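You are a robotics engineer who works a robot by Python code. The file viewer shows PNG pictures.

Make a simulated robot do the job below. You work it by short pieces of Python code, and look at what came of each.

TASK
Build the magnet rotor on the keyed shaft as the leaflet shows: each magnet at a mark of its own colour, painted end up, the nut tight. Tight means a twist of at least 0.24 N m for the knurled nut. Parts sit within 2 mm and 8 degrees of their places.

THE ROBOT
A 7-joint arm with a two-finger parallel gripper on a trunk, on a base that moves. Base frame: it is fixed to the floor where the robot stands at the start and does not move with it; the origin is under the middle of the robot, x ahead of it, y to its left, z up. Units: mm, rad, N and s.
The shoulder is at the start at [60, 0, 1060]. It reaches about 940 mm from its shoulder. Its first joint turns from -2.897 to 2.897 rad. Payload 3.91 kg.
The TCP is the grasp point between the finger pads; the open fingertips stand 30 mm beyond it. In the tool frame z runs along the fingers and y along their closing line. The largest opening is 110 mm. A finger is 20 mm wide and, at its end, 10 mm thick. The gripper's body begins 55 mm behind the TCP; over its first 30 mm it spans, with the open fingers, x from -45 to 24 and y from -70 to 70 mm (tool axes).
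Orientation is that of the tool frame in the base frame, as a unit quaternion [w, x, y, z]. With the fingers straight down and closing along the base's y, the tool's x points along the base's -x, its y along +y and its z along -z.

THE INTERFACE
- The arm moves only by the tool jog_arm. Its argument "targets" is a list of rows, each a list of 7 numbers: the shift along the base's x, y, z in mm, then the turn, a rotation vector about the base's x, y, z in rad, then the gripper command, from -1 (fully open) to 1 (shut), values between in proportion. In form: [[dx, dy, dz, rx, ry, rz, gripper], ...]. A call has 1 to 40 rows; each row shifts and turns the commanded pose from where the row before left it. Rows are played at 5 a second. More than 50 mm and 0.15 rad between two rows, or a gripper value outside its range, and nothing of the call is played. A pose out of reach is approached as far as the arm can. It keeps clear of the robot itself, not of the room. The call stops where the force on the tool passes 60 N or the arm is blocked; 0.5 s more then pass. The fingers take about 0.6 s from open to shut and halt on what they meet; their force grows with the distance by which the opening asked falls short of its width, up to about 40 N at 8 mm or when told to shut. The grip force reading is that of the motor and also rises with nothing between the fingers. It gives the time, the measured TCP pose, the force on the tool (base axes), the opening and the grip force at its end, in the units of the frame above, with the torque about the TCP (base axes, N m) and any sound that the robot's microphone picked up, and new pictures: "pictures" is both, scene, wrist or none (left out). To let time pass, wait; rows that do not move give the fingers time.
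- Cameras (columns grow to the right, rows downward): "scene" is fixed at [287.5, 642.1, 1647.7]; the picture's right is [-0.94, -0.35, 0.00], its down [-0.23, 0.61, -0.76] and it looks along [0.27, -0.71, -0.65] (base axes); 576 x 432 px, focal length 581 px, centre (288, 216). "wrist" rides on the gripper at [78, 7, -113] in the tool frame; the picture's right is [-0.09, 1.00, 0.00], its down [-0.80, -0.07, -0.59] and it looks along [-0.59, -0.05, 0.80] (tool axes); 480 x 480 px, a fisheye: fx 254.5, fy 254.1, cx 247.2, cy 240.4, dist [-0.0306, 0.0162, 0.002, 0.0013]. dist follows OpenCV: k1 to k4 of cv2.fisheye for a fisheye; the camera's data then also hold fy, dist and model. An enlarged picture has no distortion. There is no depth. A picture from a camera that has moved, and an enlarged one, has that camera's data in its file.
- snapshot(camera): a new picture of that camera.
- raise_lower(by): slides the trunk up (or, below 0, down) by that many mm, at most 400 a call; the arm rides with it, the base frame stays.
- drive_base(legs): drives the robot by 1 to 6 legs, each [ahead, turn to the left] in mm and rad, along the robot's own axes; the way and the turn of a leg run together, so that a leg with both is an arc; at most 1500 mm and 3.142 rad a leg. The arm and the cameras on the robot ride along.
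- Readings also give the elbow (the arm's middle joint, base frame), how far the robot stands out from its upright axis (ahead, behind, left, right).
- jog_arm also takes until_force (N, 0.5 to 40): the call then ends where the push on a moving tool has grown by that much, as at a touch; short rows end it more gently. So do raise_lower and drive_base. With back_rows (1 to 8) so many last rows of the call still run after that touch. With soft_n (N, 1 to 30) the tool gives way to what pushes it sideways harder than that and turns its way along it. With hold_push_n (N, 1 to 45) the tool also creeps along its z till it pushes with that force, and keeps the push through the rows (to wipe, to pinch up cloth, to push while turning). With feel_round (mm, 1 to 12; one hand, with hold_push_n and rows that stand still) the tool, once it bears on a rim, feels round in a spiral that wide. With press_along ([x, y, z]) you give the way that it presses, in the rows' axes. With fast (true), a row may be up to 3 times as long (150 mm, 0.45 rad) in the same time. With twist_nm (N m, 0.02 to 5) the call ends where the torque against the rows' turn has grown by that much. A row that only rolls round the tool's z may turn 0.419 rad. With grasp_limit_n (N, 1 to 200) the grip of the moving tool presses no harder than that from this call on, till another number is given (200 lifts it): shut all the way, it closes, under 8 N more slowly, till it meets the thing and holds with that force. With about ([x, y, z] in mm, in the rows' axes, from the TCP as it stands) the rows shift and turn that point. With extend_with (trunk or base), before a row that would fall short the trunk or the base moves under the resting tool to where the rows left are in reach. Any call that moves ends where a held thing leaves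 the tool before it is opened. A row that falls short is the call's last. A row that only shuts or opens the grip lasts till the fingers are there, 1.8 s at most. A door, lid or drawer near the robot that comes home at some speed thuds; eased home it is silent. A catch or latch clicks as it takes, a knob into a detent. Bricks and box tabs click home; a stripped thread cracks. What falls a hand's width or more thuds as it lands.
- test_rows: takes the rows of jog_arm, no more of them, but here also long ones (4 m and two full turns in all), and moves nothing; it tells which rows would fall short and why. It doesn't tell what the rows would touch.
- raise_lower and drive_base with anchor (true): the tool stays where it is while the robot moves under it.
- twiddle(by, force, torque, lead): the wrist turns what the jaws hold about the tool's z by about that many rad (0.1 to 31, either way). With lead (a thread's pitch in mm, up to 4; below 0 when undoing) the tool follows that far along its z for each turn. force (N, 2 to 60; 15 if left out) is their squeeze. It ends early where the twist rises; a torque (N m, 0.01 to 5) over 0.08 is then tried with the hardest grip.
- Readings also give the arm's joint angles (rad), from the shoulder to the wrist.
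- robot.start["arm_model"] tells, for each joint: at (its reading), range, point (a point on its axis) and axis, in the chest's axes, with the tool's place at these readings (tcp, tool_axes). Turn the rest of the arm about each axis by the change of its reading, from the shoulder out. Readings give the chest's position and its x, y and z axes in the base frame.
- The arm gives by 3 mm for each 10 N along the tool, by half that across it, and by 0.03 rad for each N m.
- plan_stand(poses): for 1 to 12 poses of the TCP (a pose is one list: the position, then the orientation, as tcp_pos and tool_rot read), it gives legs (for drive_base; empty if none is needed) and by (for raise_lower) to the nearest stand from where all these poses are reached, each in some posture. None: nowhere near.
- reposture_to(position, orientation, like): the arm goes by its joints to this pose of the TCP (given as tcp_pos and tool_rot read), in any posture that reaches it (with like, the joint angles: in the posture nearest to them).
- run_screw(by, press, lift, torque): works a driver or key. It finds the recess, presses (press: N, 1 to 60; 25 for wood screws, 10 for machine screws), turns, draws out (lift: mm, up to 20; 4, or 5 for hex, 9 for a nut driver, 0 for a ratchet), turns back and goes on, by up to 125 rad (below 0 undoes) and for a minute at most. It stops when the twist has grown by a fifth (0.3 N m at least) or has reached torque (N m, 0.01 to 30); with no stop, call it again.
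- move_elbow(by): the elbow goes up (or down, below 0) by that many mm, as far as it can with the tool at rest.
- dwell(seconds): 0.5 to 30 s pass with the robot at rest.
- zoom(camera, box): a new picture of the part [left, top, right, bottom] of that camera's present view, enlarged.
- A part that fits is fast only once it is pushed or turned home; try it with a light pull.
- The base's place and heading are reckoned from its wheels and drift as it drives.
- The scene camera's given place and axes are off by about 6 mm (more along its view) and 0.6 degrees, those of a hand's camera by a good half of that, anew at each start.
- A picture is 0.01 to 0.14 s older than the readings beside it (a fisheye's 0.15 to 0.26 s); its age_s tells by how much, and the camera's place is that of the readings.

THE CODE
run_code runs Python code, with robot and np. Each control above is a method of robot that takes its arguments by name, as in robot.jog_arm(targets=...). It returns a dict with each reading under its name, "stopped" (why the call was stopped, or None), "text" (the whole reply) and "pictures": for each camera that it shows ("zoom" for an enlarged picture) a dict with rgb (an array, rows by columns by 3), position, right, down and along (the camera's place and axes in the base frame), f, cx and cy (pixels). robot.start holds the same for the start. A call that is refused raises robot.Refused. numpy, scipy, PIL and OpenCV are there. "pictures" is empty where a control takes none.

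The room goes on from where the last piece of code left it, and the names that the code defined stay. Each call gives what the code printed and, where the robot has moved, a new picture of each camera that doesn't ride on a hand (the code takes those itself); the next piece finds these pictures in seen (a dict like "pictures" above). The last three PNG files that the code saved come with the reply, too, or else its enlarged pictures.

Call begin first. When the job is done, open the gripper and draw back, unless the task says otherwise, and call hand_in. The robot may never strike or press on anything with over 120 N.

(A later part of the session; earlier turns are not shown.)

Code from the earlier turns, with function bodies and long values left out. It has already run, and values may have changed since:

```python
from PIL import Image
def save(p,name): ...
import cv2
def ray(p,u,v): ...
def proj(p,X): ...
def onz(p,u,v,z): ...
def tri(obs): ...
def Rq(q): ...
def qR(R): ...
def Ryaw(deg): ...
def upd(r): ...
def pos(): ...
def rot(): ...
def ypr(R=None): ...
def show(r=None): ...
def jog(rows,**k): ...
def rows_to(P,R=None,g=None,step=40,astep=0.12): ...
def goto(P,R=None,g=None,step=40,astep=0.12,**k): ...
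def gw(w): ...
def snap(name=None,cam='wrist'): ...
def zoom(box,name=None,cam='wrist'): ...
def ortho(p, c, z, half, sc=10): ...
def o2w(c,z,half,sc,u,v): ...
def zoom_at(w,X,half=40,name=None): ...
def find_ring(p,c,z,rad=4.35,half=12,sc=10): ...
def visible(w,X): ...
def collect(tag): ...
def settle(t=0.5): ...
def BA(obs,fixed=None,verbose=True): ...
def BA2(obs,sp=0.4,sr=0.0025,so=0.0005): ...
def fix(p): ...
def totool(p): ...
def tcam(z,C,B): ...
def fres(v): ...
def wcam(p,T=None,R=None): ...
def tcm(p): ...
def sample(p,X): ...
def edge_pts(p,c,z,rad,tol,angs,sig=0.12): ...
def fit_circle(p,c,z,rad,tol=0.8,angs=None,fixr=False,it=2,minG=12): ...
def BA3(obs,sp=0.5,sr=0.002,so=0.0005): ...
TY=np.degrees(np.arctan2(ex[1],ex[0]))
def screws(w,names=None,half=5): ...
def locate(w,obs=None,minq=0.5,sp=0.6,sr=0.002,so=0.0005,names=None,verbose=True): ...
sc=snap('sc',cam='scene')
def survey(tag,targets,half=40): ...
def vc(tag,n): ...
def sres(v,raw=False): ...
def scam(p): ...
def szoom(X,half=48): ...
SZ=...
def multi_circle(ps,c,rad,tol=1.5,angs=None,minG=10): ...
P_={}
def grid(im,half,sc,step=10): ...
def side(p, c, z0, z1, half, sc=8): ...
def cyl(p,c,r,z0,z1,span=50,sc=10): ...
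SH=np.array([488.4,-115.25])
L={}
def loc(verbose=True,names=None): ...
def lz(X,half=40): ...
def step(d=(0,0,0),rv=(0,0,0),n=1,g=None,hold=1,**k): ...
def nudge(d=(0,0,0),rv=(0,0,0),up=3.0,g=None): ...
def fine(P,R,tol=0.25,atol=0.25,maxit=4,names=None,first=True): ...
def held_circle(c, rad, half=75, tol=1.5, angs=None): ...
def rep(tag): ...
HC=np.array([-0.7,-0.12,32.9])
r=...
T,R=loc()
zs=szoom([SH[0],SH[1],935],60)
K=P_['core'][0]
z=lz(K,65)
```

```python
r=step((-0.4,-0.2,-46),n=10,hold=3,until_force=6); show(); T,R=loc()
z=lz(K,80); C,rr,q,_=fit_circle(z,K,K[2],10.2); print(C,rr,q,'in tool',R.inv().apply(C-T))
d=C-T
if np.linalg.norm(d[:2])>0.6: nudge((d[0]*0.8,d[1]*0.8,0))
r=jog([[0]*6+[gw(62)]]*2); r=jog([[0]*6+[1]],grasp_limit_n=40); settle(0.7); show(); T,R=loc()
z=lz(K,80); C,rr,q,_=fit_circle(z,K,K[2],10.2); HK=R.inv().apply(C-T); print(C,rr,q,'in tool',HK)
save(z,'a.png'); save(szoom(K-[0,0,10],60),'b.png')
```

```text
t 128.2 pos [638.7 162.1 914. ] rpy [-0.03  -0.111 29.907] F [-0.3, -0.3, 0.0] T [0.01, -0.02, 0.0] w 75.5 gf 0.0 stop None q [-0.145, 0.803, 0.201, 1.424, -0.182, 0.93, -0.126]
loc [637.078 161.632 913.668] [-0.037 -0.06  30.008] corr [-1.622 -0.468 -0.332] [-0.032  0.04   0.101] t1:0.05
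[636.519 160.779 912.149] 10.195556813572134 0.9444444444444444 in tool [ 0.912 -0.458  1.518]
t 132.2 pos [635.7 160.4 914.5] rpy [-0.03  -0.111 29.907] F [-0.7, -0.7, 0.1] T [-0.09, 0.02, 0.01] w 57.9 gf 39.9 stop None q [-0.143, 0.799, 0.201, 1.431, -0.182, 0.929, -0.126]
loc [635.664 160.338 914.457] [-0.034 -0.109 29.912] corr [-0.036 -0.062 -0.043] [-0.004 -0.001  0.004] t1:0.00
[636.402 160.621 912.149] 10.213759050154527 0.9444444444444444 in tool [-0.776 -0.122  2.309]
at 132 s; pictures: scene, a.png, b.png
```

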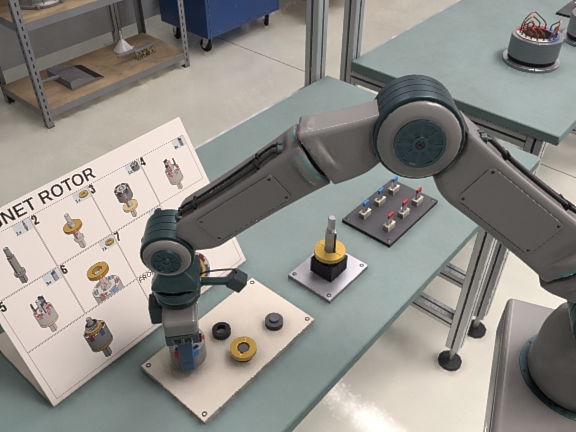

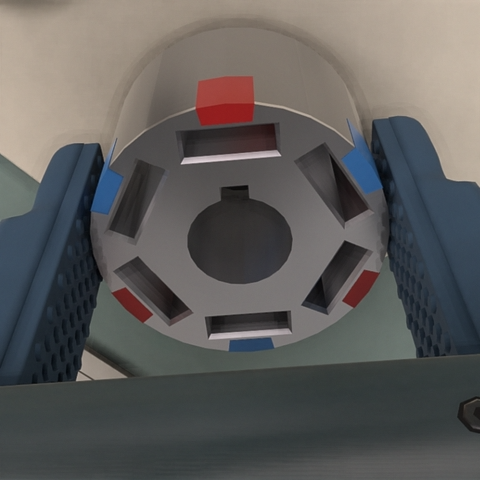

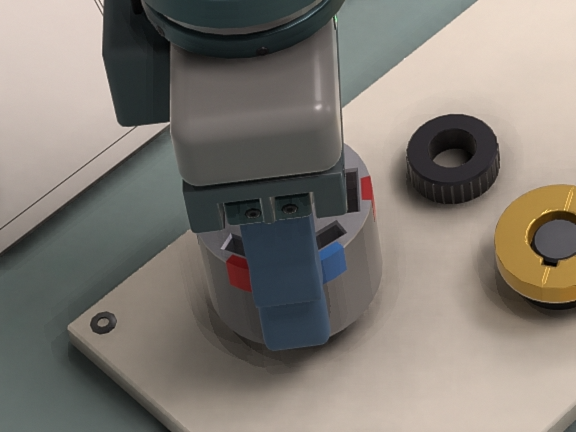

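```python
r=step((0,0,25),n=7,hold=2,until_force=15); show()
C,z=held_circle(HK,10.2,half=80)
goto([K[0]-5,K[1],1065],None,step=25); goto([SH[0],SH[1],1065],Ryaw(-19.9),step=25,astep=0.1); settle(0.7); show()
C,z=held_circle(HK,10.2,half=80); HK=C
C2,rr,q,_=fit_circle(z,HK,HK[2],29,1.0); print('outer',C2,rr,q)
C3,rr,q,_=fit_circle(z,HK,HK[2]+40,29,1.5,angs=np.arange(-50,51,2),fixr=True); print('bottom rim',C3,rr,q)
Image.fromarray(grid(ortho(z,HK,HK[2],32,14),32,14)).save('c.png')
Rt=Ryaw(-19.9); Pt=np.r_[SH,1002]-Rt.apply(HK+[0,0,40])
fine(Pt,Rt,tol=0.45,maxit=3); show()
z=lz([SH[0],SH[1],1020],85); zs=szoom([SH[0],SH[1],990],60); save(z,'a.png'); save(zs,'b.png')
```

```text
t 134.2 pos [637.5 161.8 938.8] rpy [ 0.     0.    29.907] F [-0.2, 0.0, -5.5] T [0.02, 0.01, -0.01] w 57.9 gf 39.7 stop None q [-0.141, 0.766, 0.206, 1.415, -0.173, 0.977, -0.131]
held [-0.778 -0.118  2.309] 10.210432545373141 0.9555555555555556
t 139.7 pos [ 489.3 -114.8 1064.9] rpy [ -0.073  -0.246 -19.923] F [0.5, -0.5, -5.2] T [0.0, 0.0, 0.01] w 57.5 gf 40.3 stop None q [0.22, 0.236, -0.047, 1.888, 0.012, 1.014, 0.073]
held [-0.772 -0.122  2.309] 10.209256193965315 0.9222222222222223
outer [-0.679 -0.151  2.309] 28.99291550168136 0.7666666666666667
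bottom rim [-0.896 -0.042 42.309] 29 0.7843137254901961
 err [ -1.761   0.321 -21.126] [0.126 0.165 0.037]
 err [0.295 0.051 0.228] [0.128 0.179 0.031]
t 142.2 pos [ 487.2 -114.9 1044. ] rpy [ -0.073  -0.246 -19.923] F [0.2, 0.1, -5.3] T [0.02, 0.0, 0.03] w 57.5 gf 39.9 stop None q [0.22, 0.257, -0.047, 1.923, 0.014, 0.958, 0.073]
at 142 s; pictures: scene, c.png, a.png, b.png
```

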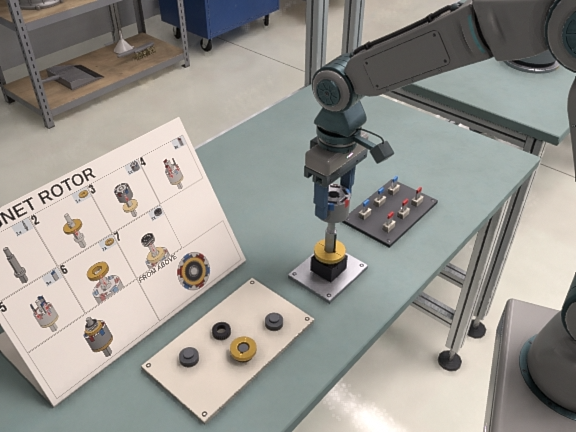

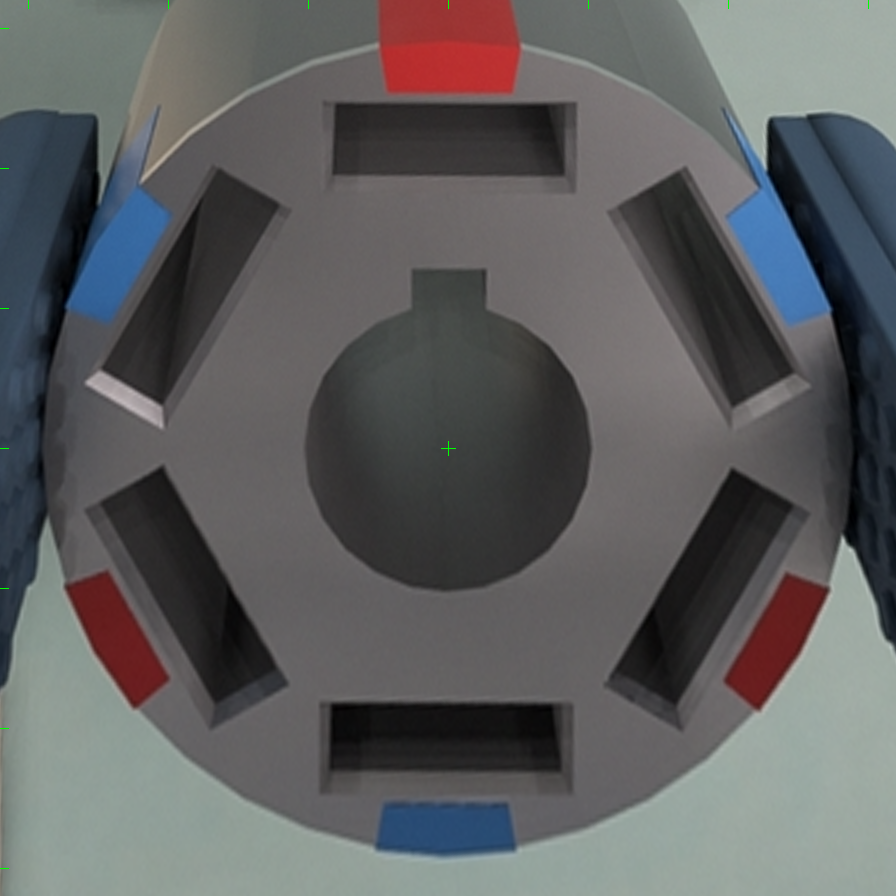

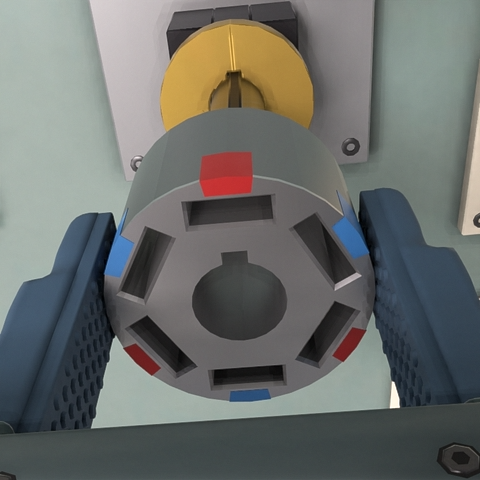

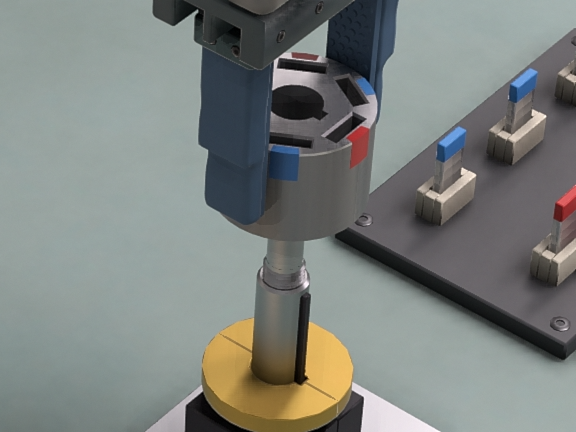

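```python
HB=HK+[-0.1,0.05,40]
r=step((0.1,0,-37),n=10,hold=3,until_force=5); show()
T,R=loc(); b=T+R.apply(HB); print('core bottom',b,'want',SH)
d=SH-b[:2]
if not r['stopped']:
    if np.linalg.norm(d)>0.35: nudge((d[0]*0.7,d[1]*0.7,0))
    r=step((0,0,-16),n=10,hold=3,until_force=6); show()
    T,R=loc(); b=T+R.apply(HB); print('core bottom',b,'want',SH)
z=lz([SH[0],SH[1],975],85); zs=szoom([SH[0],SH[1],955],60); save(z,'a.png'); save(zs,'b.png')
```

```text
t 145.0 pos [ 488.4 -113.3 1007.1] rpy [ -0.073  -0.246 -19.923] F [-0.4, -0.7, -4.4] T [-0.02, 0.01, 0.02] w 57.5 gf 40.2 stop None q [0.22, 0.307, -0.047, 1.97, 0.017, 0.86, 0.072]
loc [ 487.951 -113.831 1007.658] [ -0.058  -0.184 -19.924] corr [-0.449 -0.531  0.558] [ 0.035  0.053 -0.001] m1:0.06 m2:0.13 m3:0.06 s0:0.09 s1:0.03 s2:0.12 s3:0.13 t0:0.08 t3:0.02
core bottom [ 488.859 -114.283  965.352] want [ 488.4  -115.25]
t 149.1 pos [ 486.9 -114.   991.7] rpy [  0.226   0.039 -19.81 ] F [0.5, -0.4, -5.7] T [-0.04, 0.03, 0.03] w 57.5 gf 39.9 stop None q [0.225, 0.335, -0.045, 1.986, 0.026, 0.824, 0.061]
loc [ 487.401 -114.745  991.379] [  0.218   0.082 -19.942] corr [ 0.501 -0.745 -0.321] [ 0.007  0.042 -0.132] m1:0.09 m2:0.11 s0:0.08 s1:0.06 t0:0.10 t3:0.07
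core bottom [ 488.194 -114.938  949.069] want [ 488.4  -115.25]
at 149 s; pictures: scene, a.png, b.png
```

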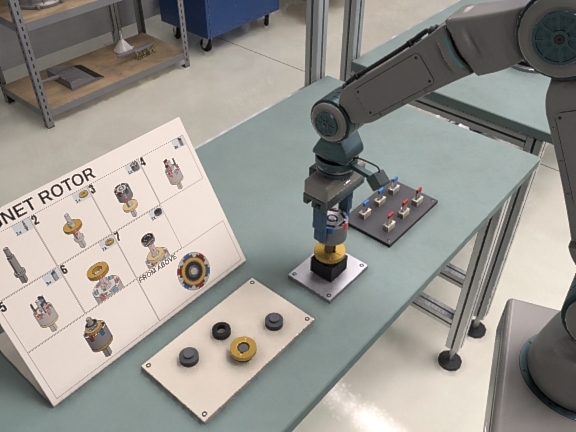

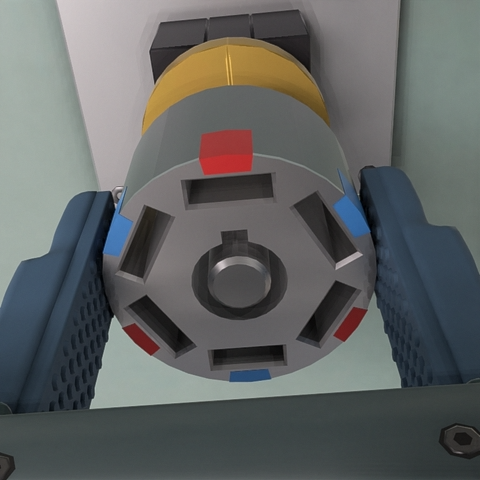

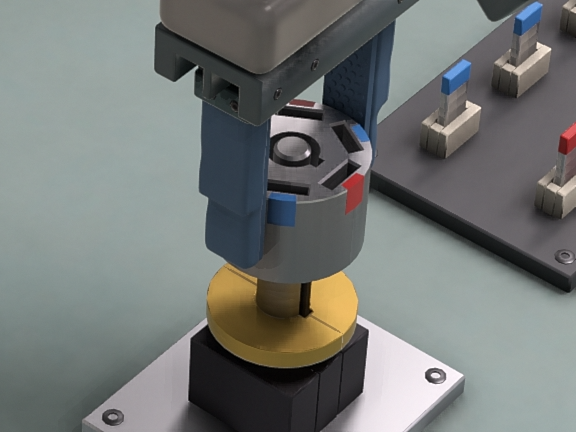

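```python
r=step((0.1,-0.2,-31),n=12,hold=2,until_force=8); show()
if not r['stopped']:
    r=step((0,0,-9),n=7,hold=2,until_force=8); show()
settle(); show()
T,R=loc(); b=T+R.apply(HB); print('core bottom',b,'want',SH)
z=lz([SH[0],SH[1],950],85); zs=szoom([SH[0],SH[1],945],60); save(z,'a.png'); save(zs,'b.png')
```

```text
t 152.1 pos [ 488.1 -115.1  960.5] rpy [  0.339   0.059 -19.81 ] F [-1.6, 0.0, -4.9] T [0.0, 0.07, 0.01] w 57.5 gf 39.5 stop None q [0.227, 0.389, -0.044, 2.011, 0.031, 0.744, 0.056]
STOPPED: stopped in row 7: the force on the tool changed by as much as was asked; the commanded pose now lies on the row's line, as far along as the tool got
t 154.0 pos [ 488.2 -115.4  955.8] rpy [  0.      0.    -20.036] F [-0.3, 0.8, -5.0] T [0.01, -0.02, 0.01] w 57.5 gf 40.0 stop stopped in row 7: the force on the tool changed by as much as was asked; the commanded pose now lies on the row's line, as far along as the tool got q [0.223, 0.396, -0.045, 2.018, 0.028, 0.728, 0.063]
t 154.5 pos [ 488.4 -115.4  955.8] rpy [  0.      0.    -19.923] F [0.1, 1.1, -5.2] T [-0.07, 0.0, -0.05] w 57.5 gf 39.9 stop None q [0.223, 0.396, -0.047, 2.018, 0.028, 0.728, 0.063]
loc [ 488.141 -114.758  955.59 ] [ -0.036   0.053 -19.979] corr [-0.259  0.642 -0.21 ] [-0.016  0.062 -0.056] m1:0.04 m2:0.12 m3:0.23 s0:0.03 s1:0.04 t0:0.04 t3:0.03
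core bottom [ 488.89  -115.135  913.28 ] want [ 488.4  -115.25]
at 155 s; pictures: scene, a.png, b.png
```

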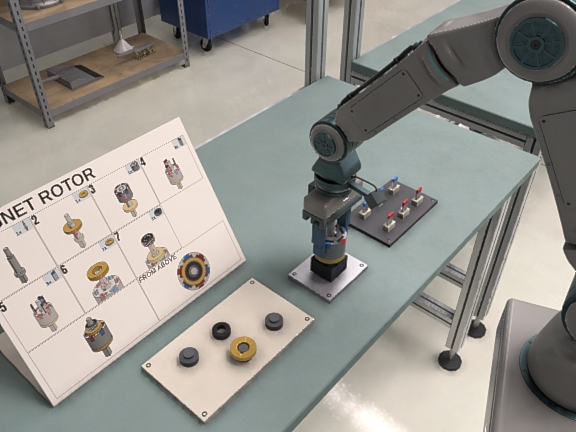

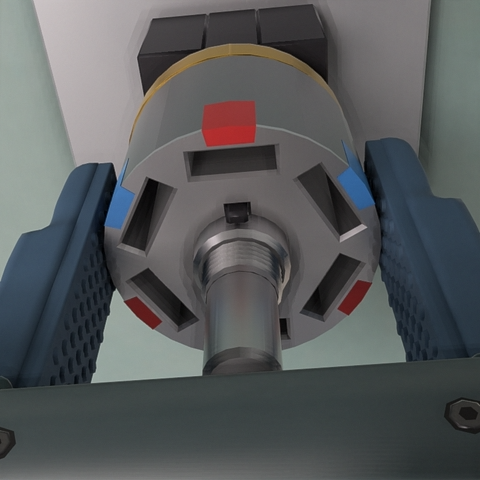

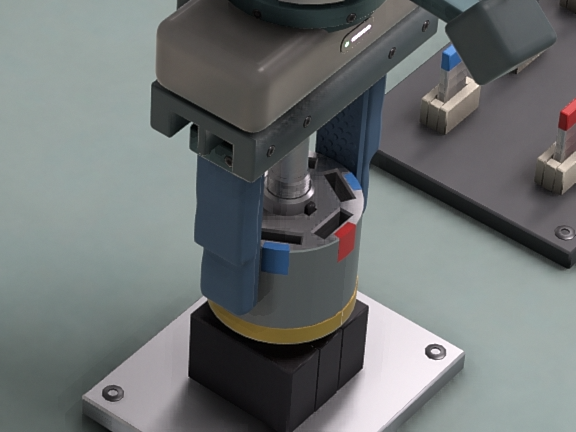

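```python
jog([[0]*6+[gw(76)]]*4); show()
step((0,0,85),n=5,hold=1)
goto([540,-135,1040],Ryaw(-20),g=-1); settle(); show()
V=survey('v5',{'core':[SH[0],SH[1],953,45]})
z=vc('v5','core'); zs=szoom([SH[0],SH[1],950],48)
CT,rr=multi_circle([z,zs],[SH[0],SH[1],952.9],29,tol=1)
Image.fromarray(grid(ortho(z,CT,CT[2],32,14),32,14)).save('a.png'); save(zs,'b.png')
# magnets
print(tri([(vc('v4','r1'),239,251),(SZ['mag'],943-576,640-432)]))
print(tri([(vc('v4','b1'),241,308),(SZ['mag'],799-576,570-432)]))
```

```text
t 155.7 pos [ 486.1 -113.9  955.9] rpy [  0.      0.    -19.923] F [1.2, -0.3, 0.0] T [-0.02, -0.01, 0.01] w 75.8 gf 0.1 stop None q [0.222, 0.394, -0.047, 2.019, 0.026, 0.728, 0.063]
t 158.6 pos [ 539.6 -136.5 1040.4] rpy [  0.      0.    -19.923] F [-0.3, 1.0, -0.5] T [0.0, 0.02, -0.02] w 109.7 gf 0.2 stop None q [0.232, 0.394, -0.058, 1.731, 0.026, 1.016, 0.049]
loc [ 539.486 -136.569 1039.807] [  0.028   0.053 -19.986] corr [-0.114 -0.069 -0.593] [ 0.044  0.04  -0.063] m1:0.10 m2:0.13 m3:0.13 s0:0.04 s1:0.05 s2:0.08 s3:0.05 t0:0.03 t3:0.09
[ 488.879 -115.287  953.047] [0.02 0.02] r [28.974 28.993] q [0.978 0.811]
(array([ 391.206, -324.309,  899.723]), array([0.216, 0.216]))
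(array([ 447.003, -344.529,  899.894]), array([0.268, 0.268]))
at 159 s; pictures: scene, a.png, b.png
```

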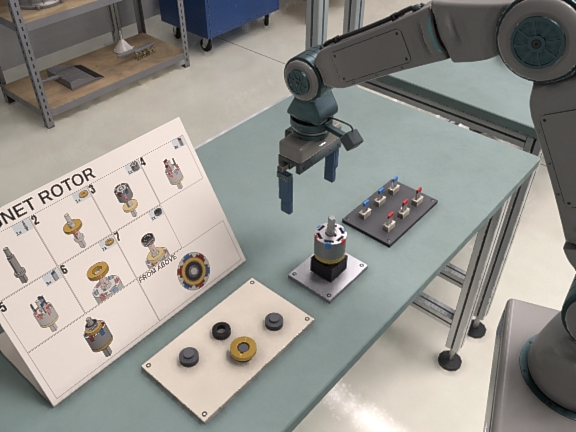

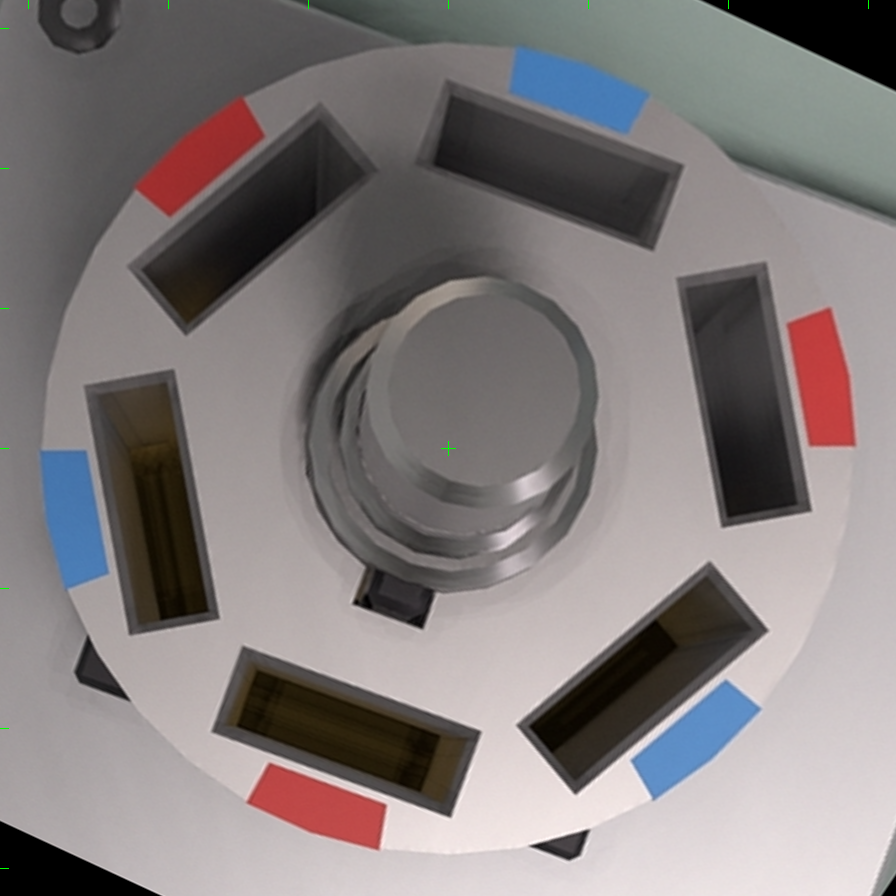

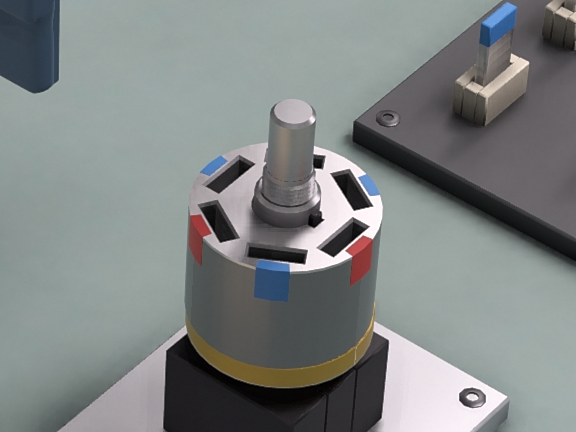

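```python
MG={}
for n,uv in dict(r0=(318,250),r1=(239,251),r2=(156,267),b0=(334,301),b1=(241,308),b2=(153,320)).items():
    MG[n]=onz(vc('v4',n),*uv,899.8); print(n,MG[n])
Image.fromarray(np.vstack([np.hstack([grid(ortho(vc('v4',c+str(j)),MG[c+str(j)],899.8,14,14),14,14) for j in (0,1,2)]) for c in 'br'])).save('a.png')
CA=160.3
def slot(a): return np.r_[CT[:2]+21.5*np.array([np.cos(np.radians(a)),np.sin(np.radians(a))]),CT[2]]
M=MG['r0']
goto([M[0],M[1],1040],Ryaw(TY),g=gw(28)); goto([M[0],M[1],947],Ryaw(TY),step=25); settle()
fine([M[0],M[1],942],Ryaw(TY),tol=0.45,maxit=3); show()
z=lz(M,45); zs=szoom(M,48); save(z,'b.png'); save(zs,'c.png')
```

```text
r0 [ 409.416 -273.168  899.8  ]
r1 [ 390.988 -324.322  899.8  ]
r2 [ 372.265 -375.522  899.8  ]
b0 [ 465.741 -293.366  899.8  ]
b1 [ 446.753 -344.503  899.8  ]
b2 [ 428.213 -395.957  899.8  ]
 err [-0.614  1.066 -2.919] [-0.069 -0.083  0.014]
 err [-0.097  0.088  0.354] [-0.083 -0.044  0.024]
t 164.2 pos [ 408.8 -273.   941.1] rpy [ -0.02    0.113 -19.923] F [-0.3, 0.5, -1.1] T [0.0, -0.02, 0.01] w 27.6 gf 0.0 stop None q [0.545, 0.426, -0.143, 2.025, 0.093, 0.698, -0.398]
at 164 s; pictures: scene, a.png, b.png, c.png
```

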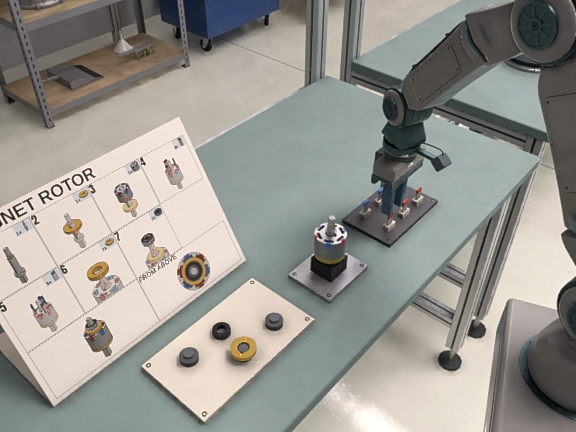

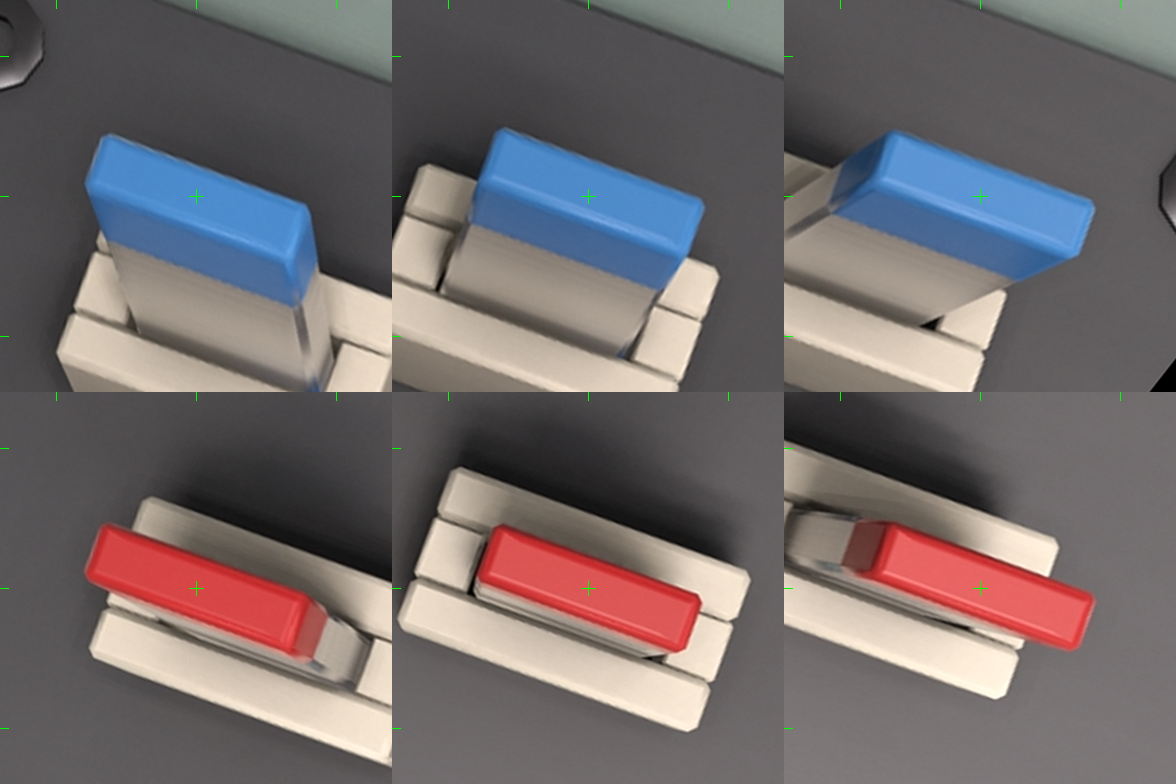

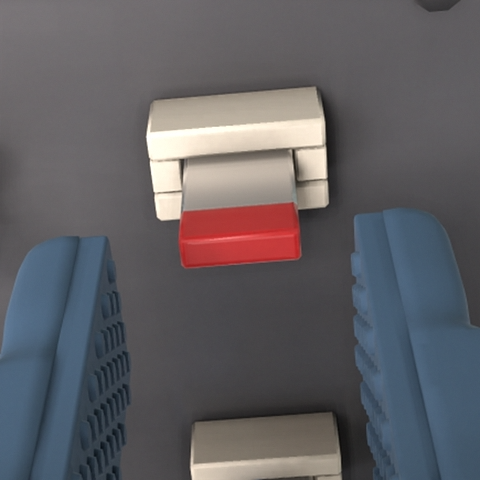

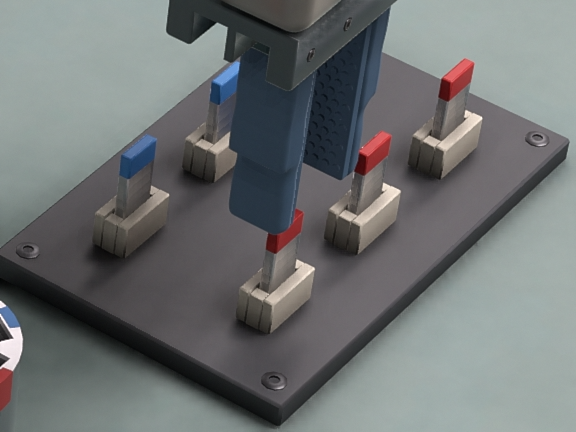

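```python
def pick_mag(M):
    T=L['T']
    r=step((0.6*(M[0]-T[0]),0.6*(M[1]-T[1]),921.5-T[2]),n=6,hold=3,until_force=5)
    if r['stopped']: show(); return False
    T,R=loc(); d=M-T
    if np.linalg.norm(d[:2])>0.7: nudge((d[0]*0.7,d[1]*0.7,0))
    jog([[0]*6+[gw(20)]]*2); jog([[0]*6+[1]],grasp_limit_n=25); settle(0.7); show(); T,R=loc()
    H['top']=R.inv().apply(M-T); print('top in tool',H['top'])
    r=step((0,0,24),n=8,hold=1,until_force=10); show()
    if r['stopped']: return False
    step((0,0,30),n=2,hold=3); show(); return True
H={}
ok=pick_mag(MG['r0']); T,R=loc()
z=lz(T+R.apply([0,0,42]),45); zs=szoom(T+R.apply([0,0,42]),48); save(z,'a.png'); save(zs,'b.png')
```

```text
loc [ 409.181 -273.625  922.379] [  0.054   0.066 -19.918] corr [ 0.981 -1.025 -0.021] [ 0.054 -0.069  0.005] m0:0.05 m1:0.06 s0:0.05 s3:0.04
t 168.3 pos [ 408.3 -272.7  922.3] rpy [ -0.02    0.113 -19.923] F [0.0, 0.1, -0.6] T [0.0, 0.02, -0.01] w 14.9 gf 24.7 stop None q [0.552, 0.463, -0.136, 2.037, 0.101, 0.649, -0.407]
loc [ 409.27  -273.622  922.27 ] [  0.05    0.073 -19.916] corr [ 0.97  -0.922 -0.03 ] [ 0.052 -0.061  0.007] m0:0.05 m1:0.05 s0:0.05 s3:0.04
top in tool [-0.011  0.457 22.47 ]
t 170.4 pos [ 406.8 -272.6  946.8] rpy [ -0.02    0.113 -19.923] F [0.2, 0.2, -0.3] T [0.01, 0.01, 0.01] w 14.9 gf 24.7 stop None q [0.545, 0.414, -0.145, 2.026, 0.089, 0.709, -0.398]
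t 171.5 pos [ 407.1 -273.   976.7] rpy [ -0.02    0.113 -19.923] F [-0.2, -0.1, 0.1] T [0.02, -0.04, -0.01] w 14.9 gf 24.8 stop None q [0.538, 0.361, -0.152, 2.0, 0.077, 0.787, -0.387]
loc [ 408.359 -273.491  976.555] [  0.073   0.053 -19.924] corr [ 1.259 -0.491 -0.145] [ 0.067 -0.088 -0.001] m0:0.04 m1:0.07 m3:0.06 s0:0.07 s1:0.11 s3:0.03
at 172 s; pictures: scene, a.png, b.png
```

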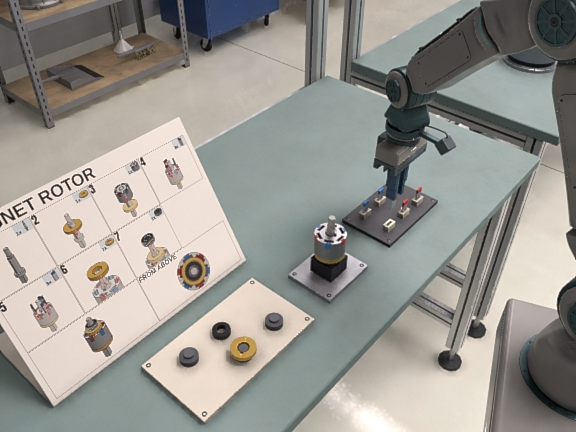

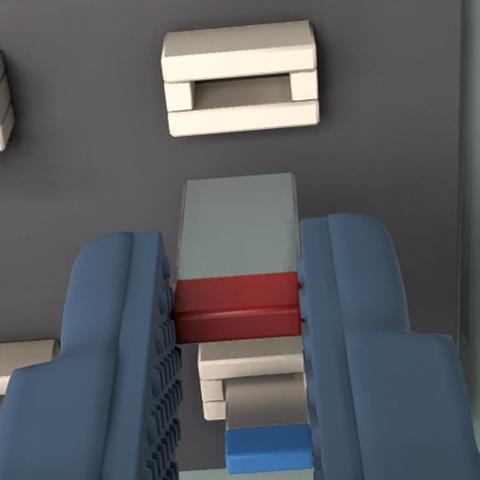

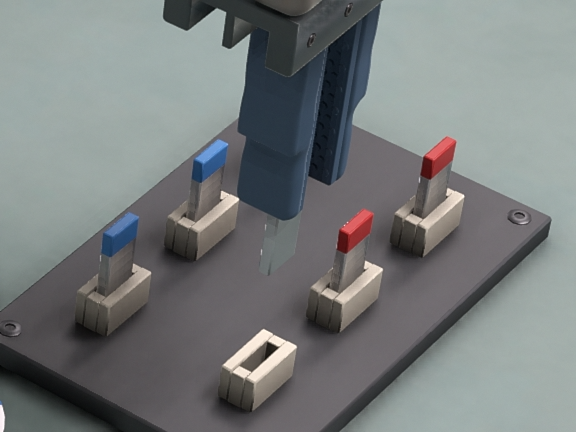

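```python
for a,b in [((295,173),(268,278)),((185,181),(296,252))]:
    X,e=tri([(z,*a),(zs,*b)]); print(R.inv().apply(X-T),e)
def boxpts(top,bot,t=2.2,w=7.8):
    return [np.array(c)+[sx*t,sy*w,0] for c in (top,bot) for sx,sy in((1,1),(1,-1),(-1,-1),(-1,1))]
def overlay(p,pts,k=2,crop=None):
    im=cv2.resize(np.asarray(p['rgb']).astype(np.uint8),None,fx=k,fy=k,interpolation=cv2.INTER_CUBIC)
    for X in pts:
        u,v=(proj(p,X)+0.5)*k-0.5; cv2.circle(im,(int(round(u)),int(round(v))),2,(255,255,0),-1)
    return im
z2=lz(T+R.apply([0,0,42]),28)
pts=[T+R.apply(q) for q in boxpts([0,0,22.47],[0,0,62.3])]
Image.fromarray(overlay(z2,pts)).save('a.png'); Image.fromarray(overlay(zs,pts,4)[650:1250,850:1450]).save('b.png')
```

```text
[ 1.439  8.437 62.204] [0.245 0.245]
[ 2.175 -7.204 60.464] [0.061 0.061]
at 172 s; pictures: a.png, b.png
```

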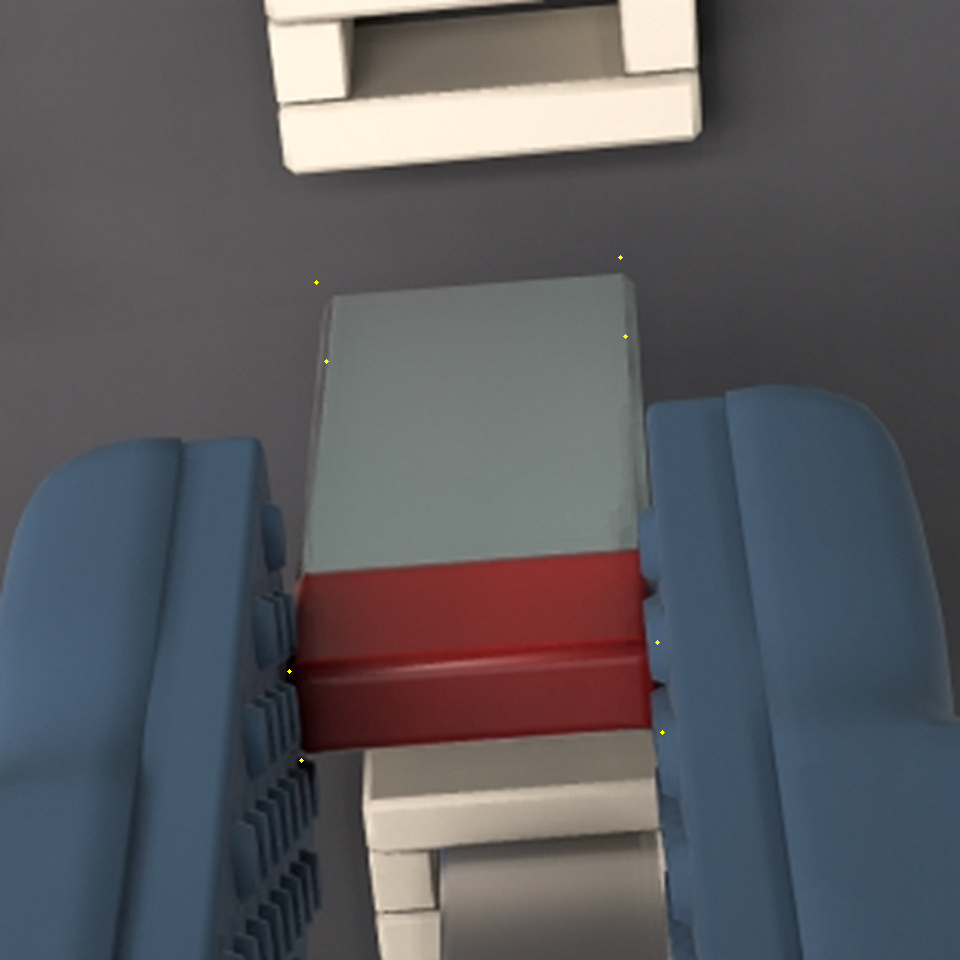

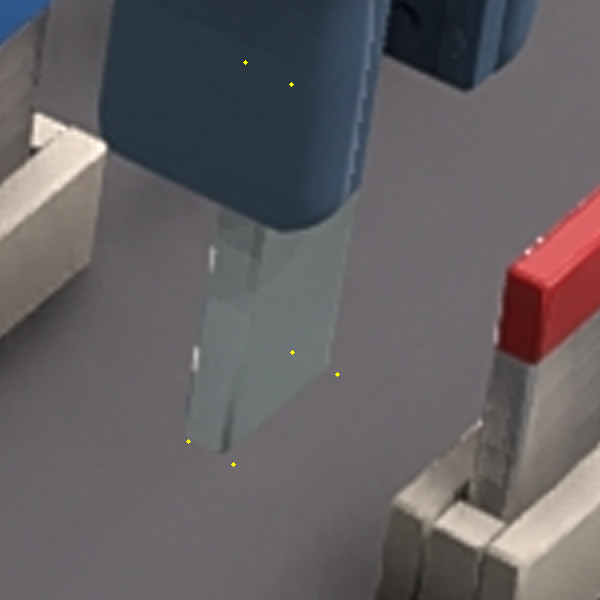

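```python
def hover(a,yaw,HB,h=4.0):
    Sx=slot(a); Rt=Ryaw(yaw); P=Sx+[0,0,h]-Rt.apply(HB)
    p=pos(); goto([p[0],p[1],1070],None,step=30); goto([P[0],P[1],1070],Rt,step=30,astep=0.12); settle()
    T,R=loc(verbose=False); d=P+[0,0,5]-T; rv=(Rt*R.inv()).as_rotvec()
    step((d[0],d[1],0),rv,hold=0); r=step((0,0,d[2]),n=10,hold=3,until_force=4)
    if r['stopped']: show(); return None
    return aim(a,yaw,HB,h)
def aim(a,yaw,HB,h=4.0,maxit=4):
    Sx=slot(a); Rt=Ryaw(yaw)
    for i in range(maxit):
        T,R=loc(verbose=False); d=Sx+[0,0,h]-(T+R.apply(HB)); rv=(Rt*R.inv()).as_rotvec(); print(' err',d,np.degrees(rv))
        if np.linalg.norm(d[:2])<0.4 and abs(d[2])<1: break
        if i<maxit-1: nudge(d-np.clip(d*0.4,-0.2,0.2),rv-np.clip(rv*0.5,-0.002,0.002))
    z=lz(Sx+[0,0,8],30); zs=szoom(Sx+[0,0,10],48)
    er=np.array([np.cos(np.radians(a)),np.sin(np.radians(a)),0]); et=np.cross([0,0,1],er)
    pts=[Sx+er*i*3.25+et*j*9.05 for i in(-1,1) for j in(-1,1)]+[T+R.apply(HB+np.array([i*2.2,j*7.8,0])) for i in(-1,1) for j in(-1,1)]
    Image.fromarray(np.hstack([overlay(z,pts),overlay(zs,pts,4)[384:1344,752:1552]])).save('a.png'); show(); return d
HB=np.array([-0.3,0.55,61.9])
d=hover(CA,CA-180,HB)
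```

```text
err [-1.47  -0.926 -3.702] [-0.087 -0.121 -0.24 ]
 err [ 0.146 -0.262 -0.373] [-0.071 -0.108 -0.24 ]
t 179.4 pos [ 468.5 -107.7 1019.2] rpy [  0.094   0.132 -19.452] F [-0.5, 0.0, -0.5] T [0.0, 0.05, 0.0] w 14.9 gf 24.8 stop None q [0.234, 0.248, -0.028, 2.019, 0.01, 0.876, 0.072]
at 179 s; pictures: scene, a.png
```

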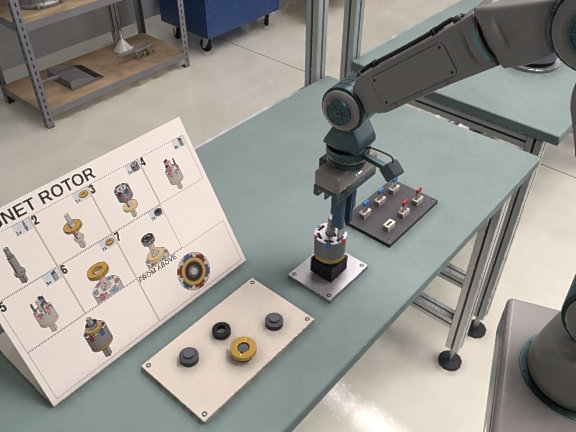

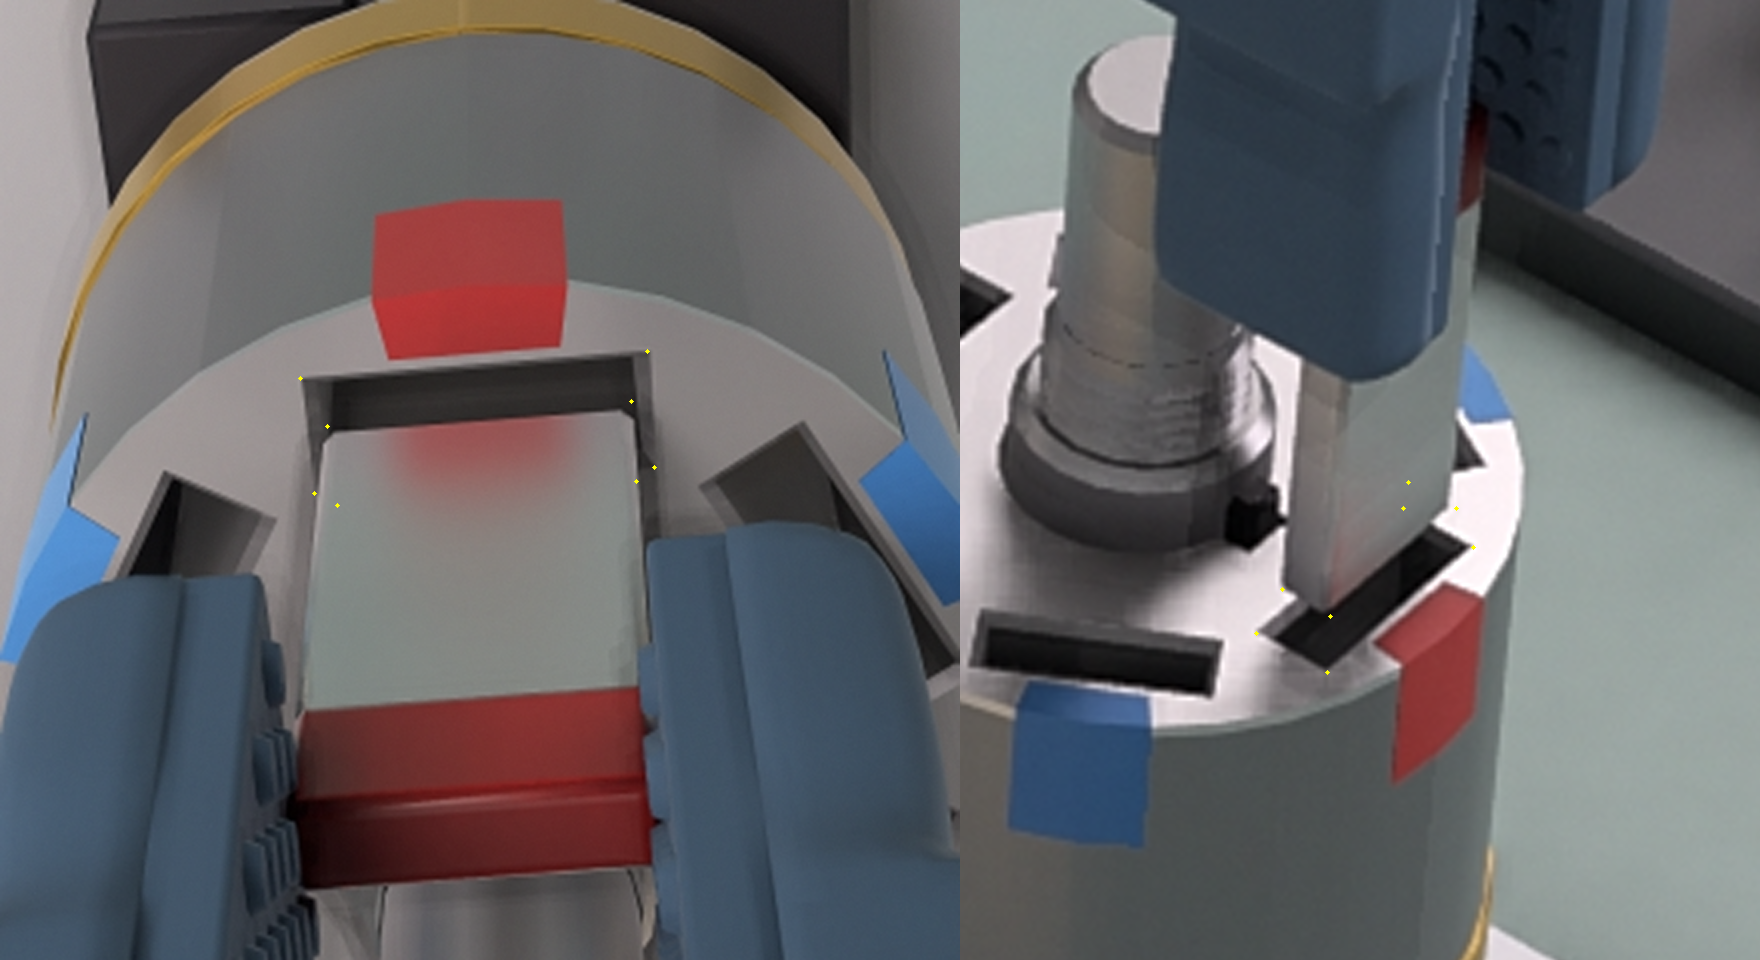

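```python
def insert(a):
    r=step((0,0,-10),n=7,hold=2,until_force=4); show()
    if r['stopped']: return False
    T,R=loc(verbose=False); print('T',T)
    r=step((0,0,984.6-T[2]),n=12,hold=3,until_force=5); show()
    return not r['stopped']
def look(a,name='a.png'):
    T,R=loc(); Sx=slot(a); z=lz(Sx+[0,0,4],36); zs=szoom(Sx+[0,0,5],48)
    Image.fromarray(np.hstack([z['rgb'],np.pad(zs['rgb'],((0,48),(0,0),(0,0)))])).save(name)
ok=insert(CA); look(CA)
```

```text
t 181.4 pos [ 466.8 -108.5 1010. ] rpy [  0.094   0.132 -19.452] F [0.6, 0.0, 0.1] T [-0.02, 0.0, -0.01] w 14.9 gf 25.0 stop None q [0.234, 0.26, -0.028, 2.033, 0.01, 0.85, 0.07]
T [ 467.576 -108.431 1010.543]
t 184.6 pos [ 467.3 -107.1  983.9] rpy [  0.206   0.152 -19.452] F [-0.6, 1.0, -0.7] T [0.0, -0.03, 0.0] w 14.9 gf 25.1 stop None q [0.236, 0.305, -0.028, 2.059, 0.014, 0.78, 0.068]
loc [ 468.177 -108.365  983.809] [  0.077   0.114 -19.431] corr [ 0.877 -1.265 -0.091] [-0.134  0.008  0.021] m1:0.06 m2:0.08 s0:0.05 s1:0.01 s2:0.07 s3:0.14 t0:0.02 t3:0.06
at 185 s; pictures: scene, a.png
```

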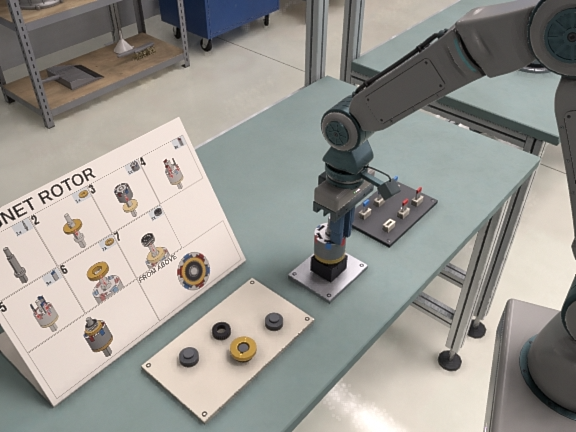

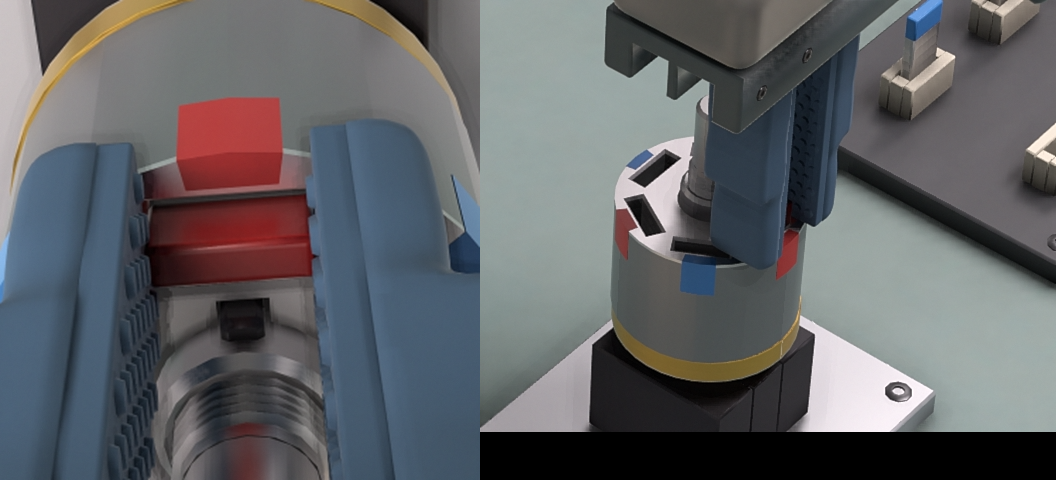

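```python
def release():
    r=jog([[0]*6+[gw(22)]]*5); print(r['text'].split('joint angles')[0][-200:].replace('\n',' | ')); print([l for l in r['text'].split('\n') if 'sound' in l or 'heard' in l])
    step((0,0,20),n=4,hold=3); show()
release(); look(CA)
```

```text
| tcp_pos: [467.4, -107.0, 983.8] | tool_rot: [-0.001, 0.169, 0.986, 0.001] | force: [0.1, 0.2, -0.5] | mean force: [0.07, -0.05, -0.03] | wrist_torque: [-0.02, -0.07, 0.0] | gripper_width: 22.1 | grip_force: 0.0 | 
[]
t 187.5 pos [ 467.6 -106.8 1004.4] rpy [  0.094   0.132 -19.452] F [-0.1, 0.4, 0.3] T [-0.02, 0.0, 0.03] w 22.1 gf 0.1 stop None q [0.234, 0.271, -0.03, 2.04, 0.012, 0.833, 0.07]
loc [ 468.025 -108.024 1003.575] [ -0.01    0.15  -19.462] corr [ 0.425 -1.224 -0.825] [-0.092  0.052 -0.009] m1:0.07 m2:0.16 m3:0.11 s0:0.06 s1:0.06 s2:0.10 s3:0.20 t0:0.03 t3:0.09
at 188 s; pictures: scene, a.png
```

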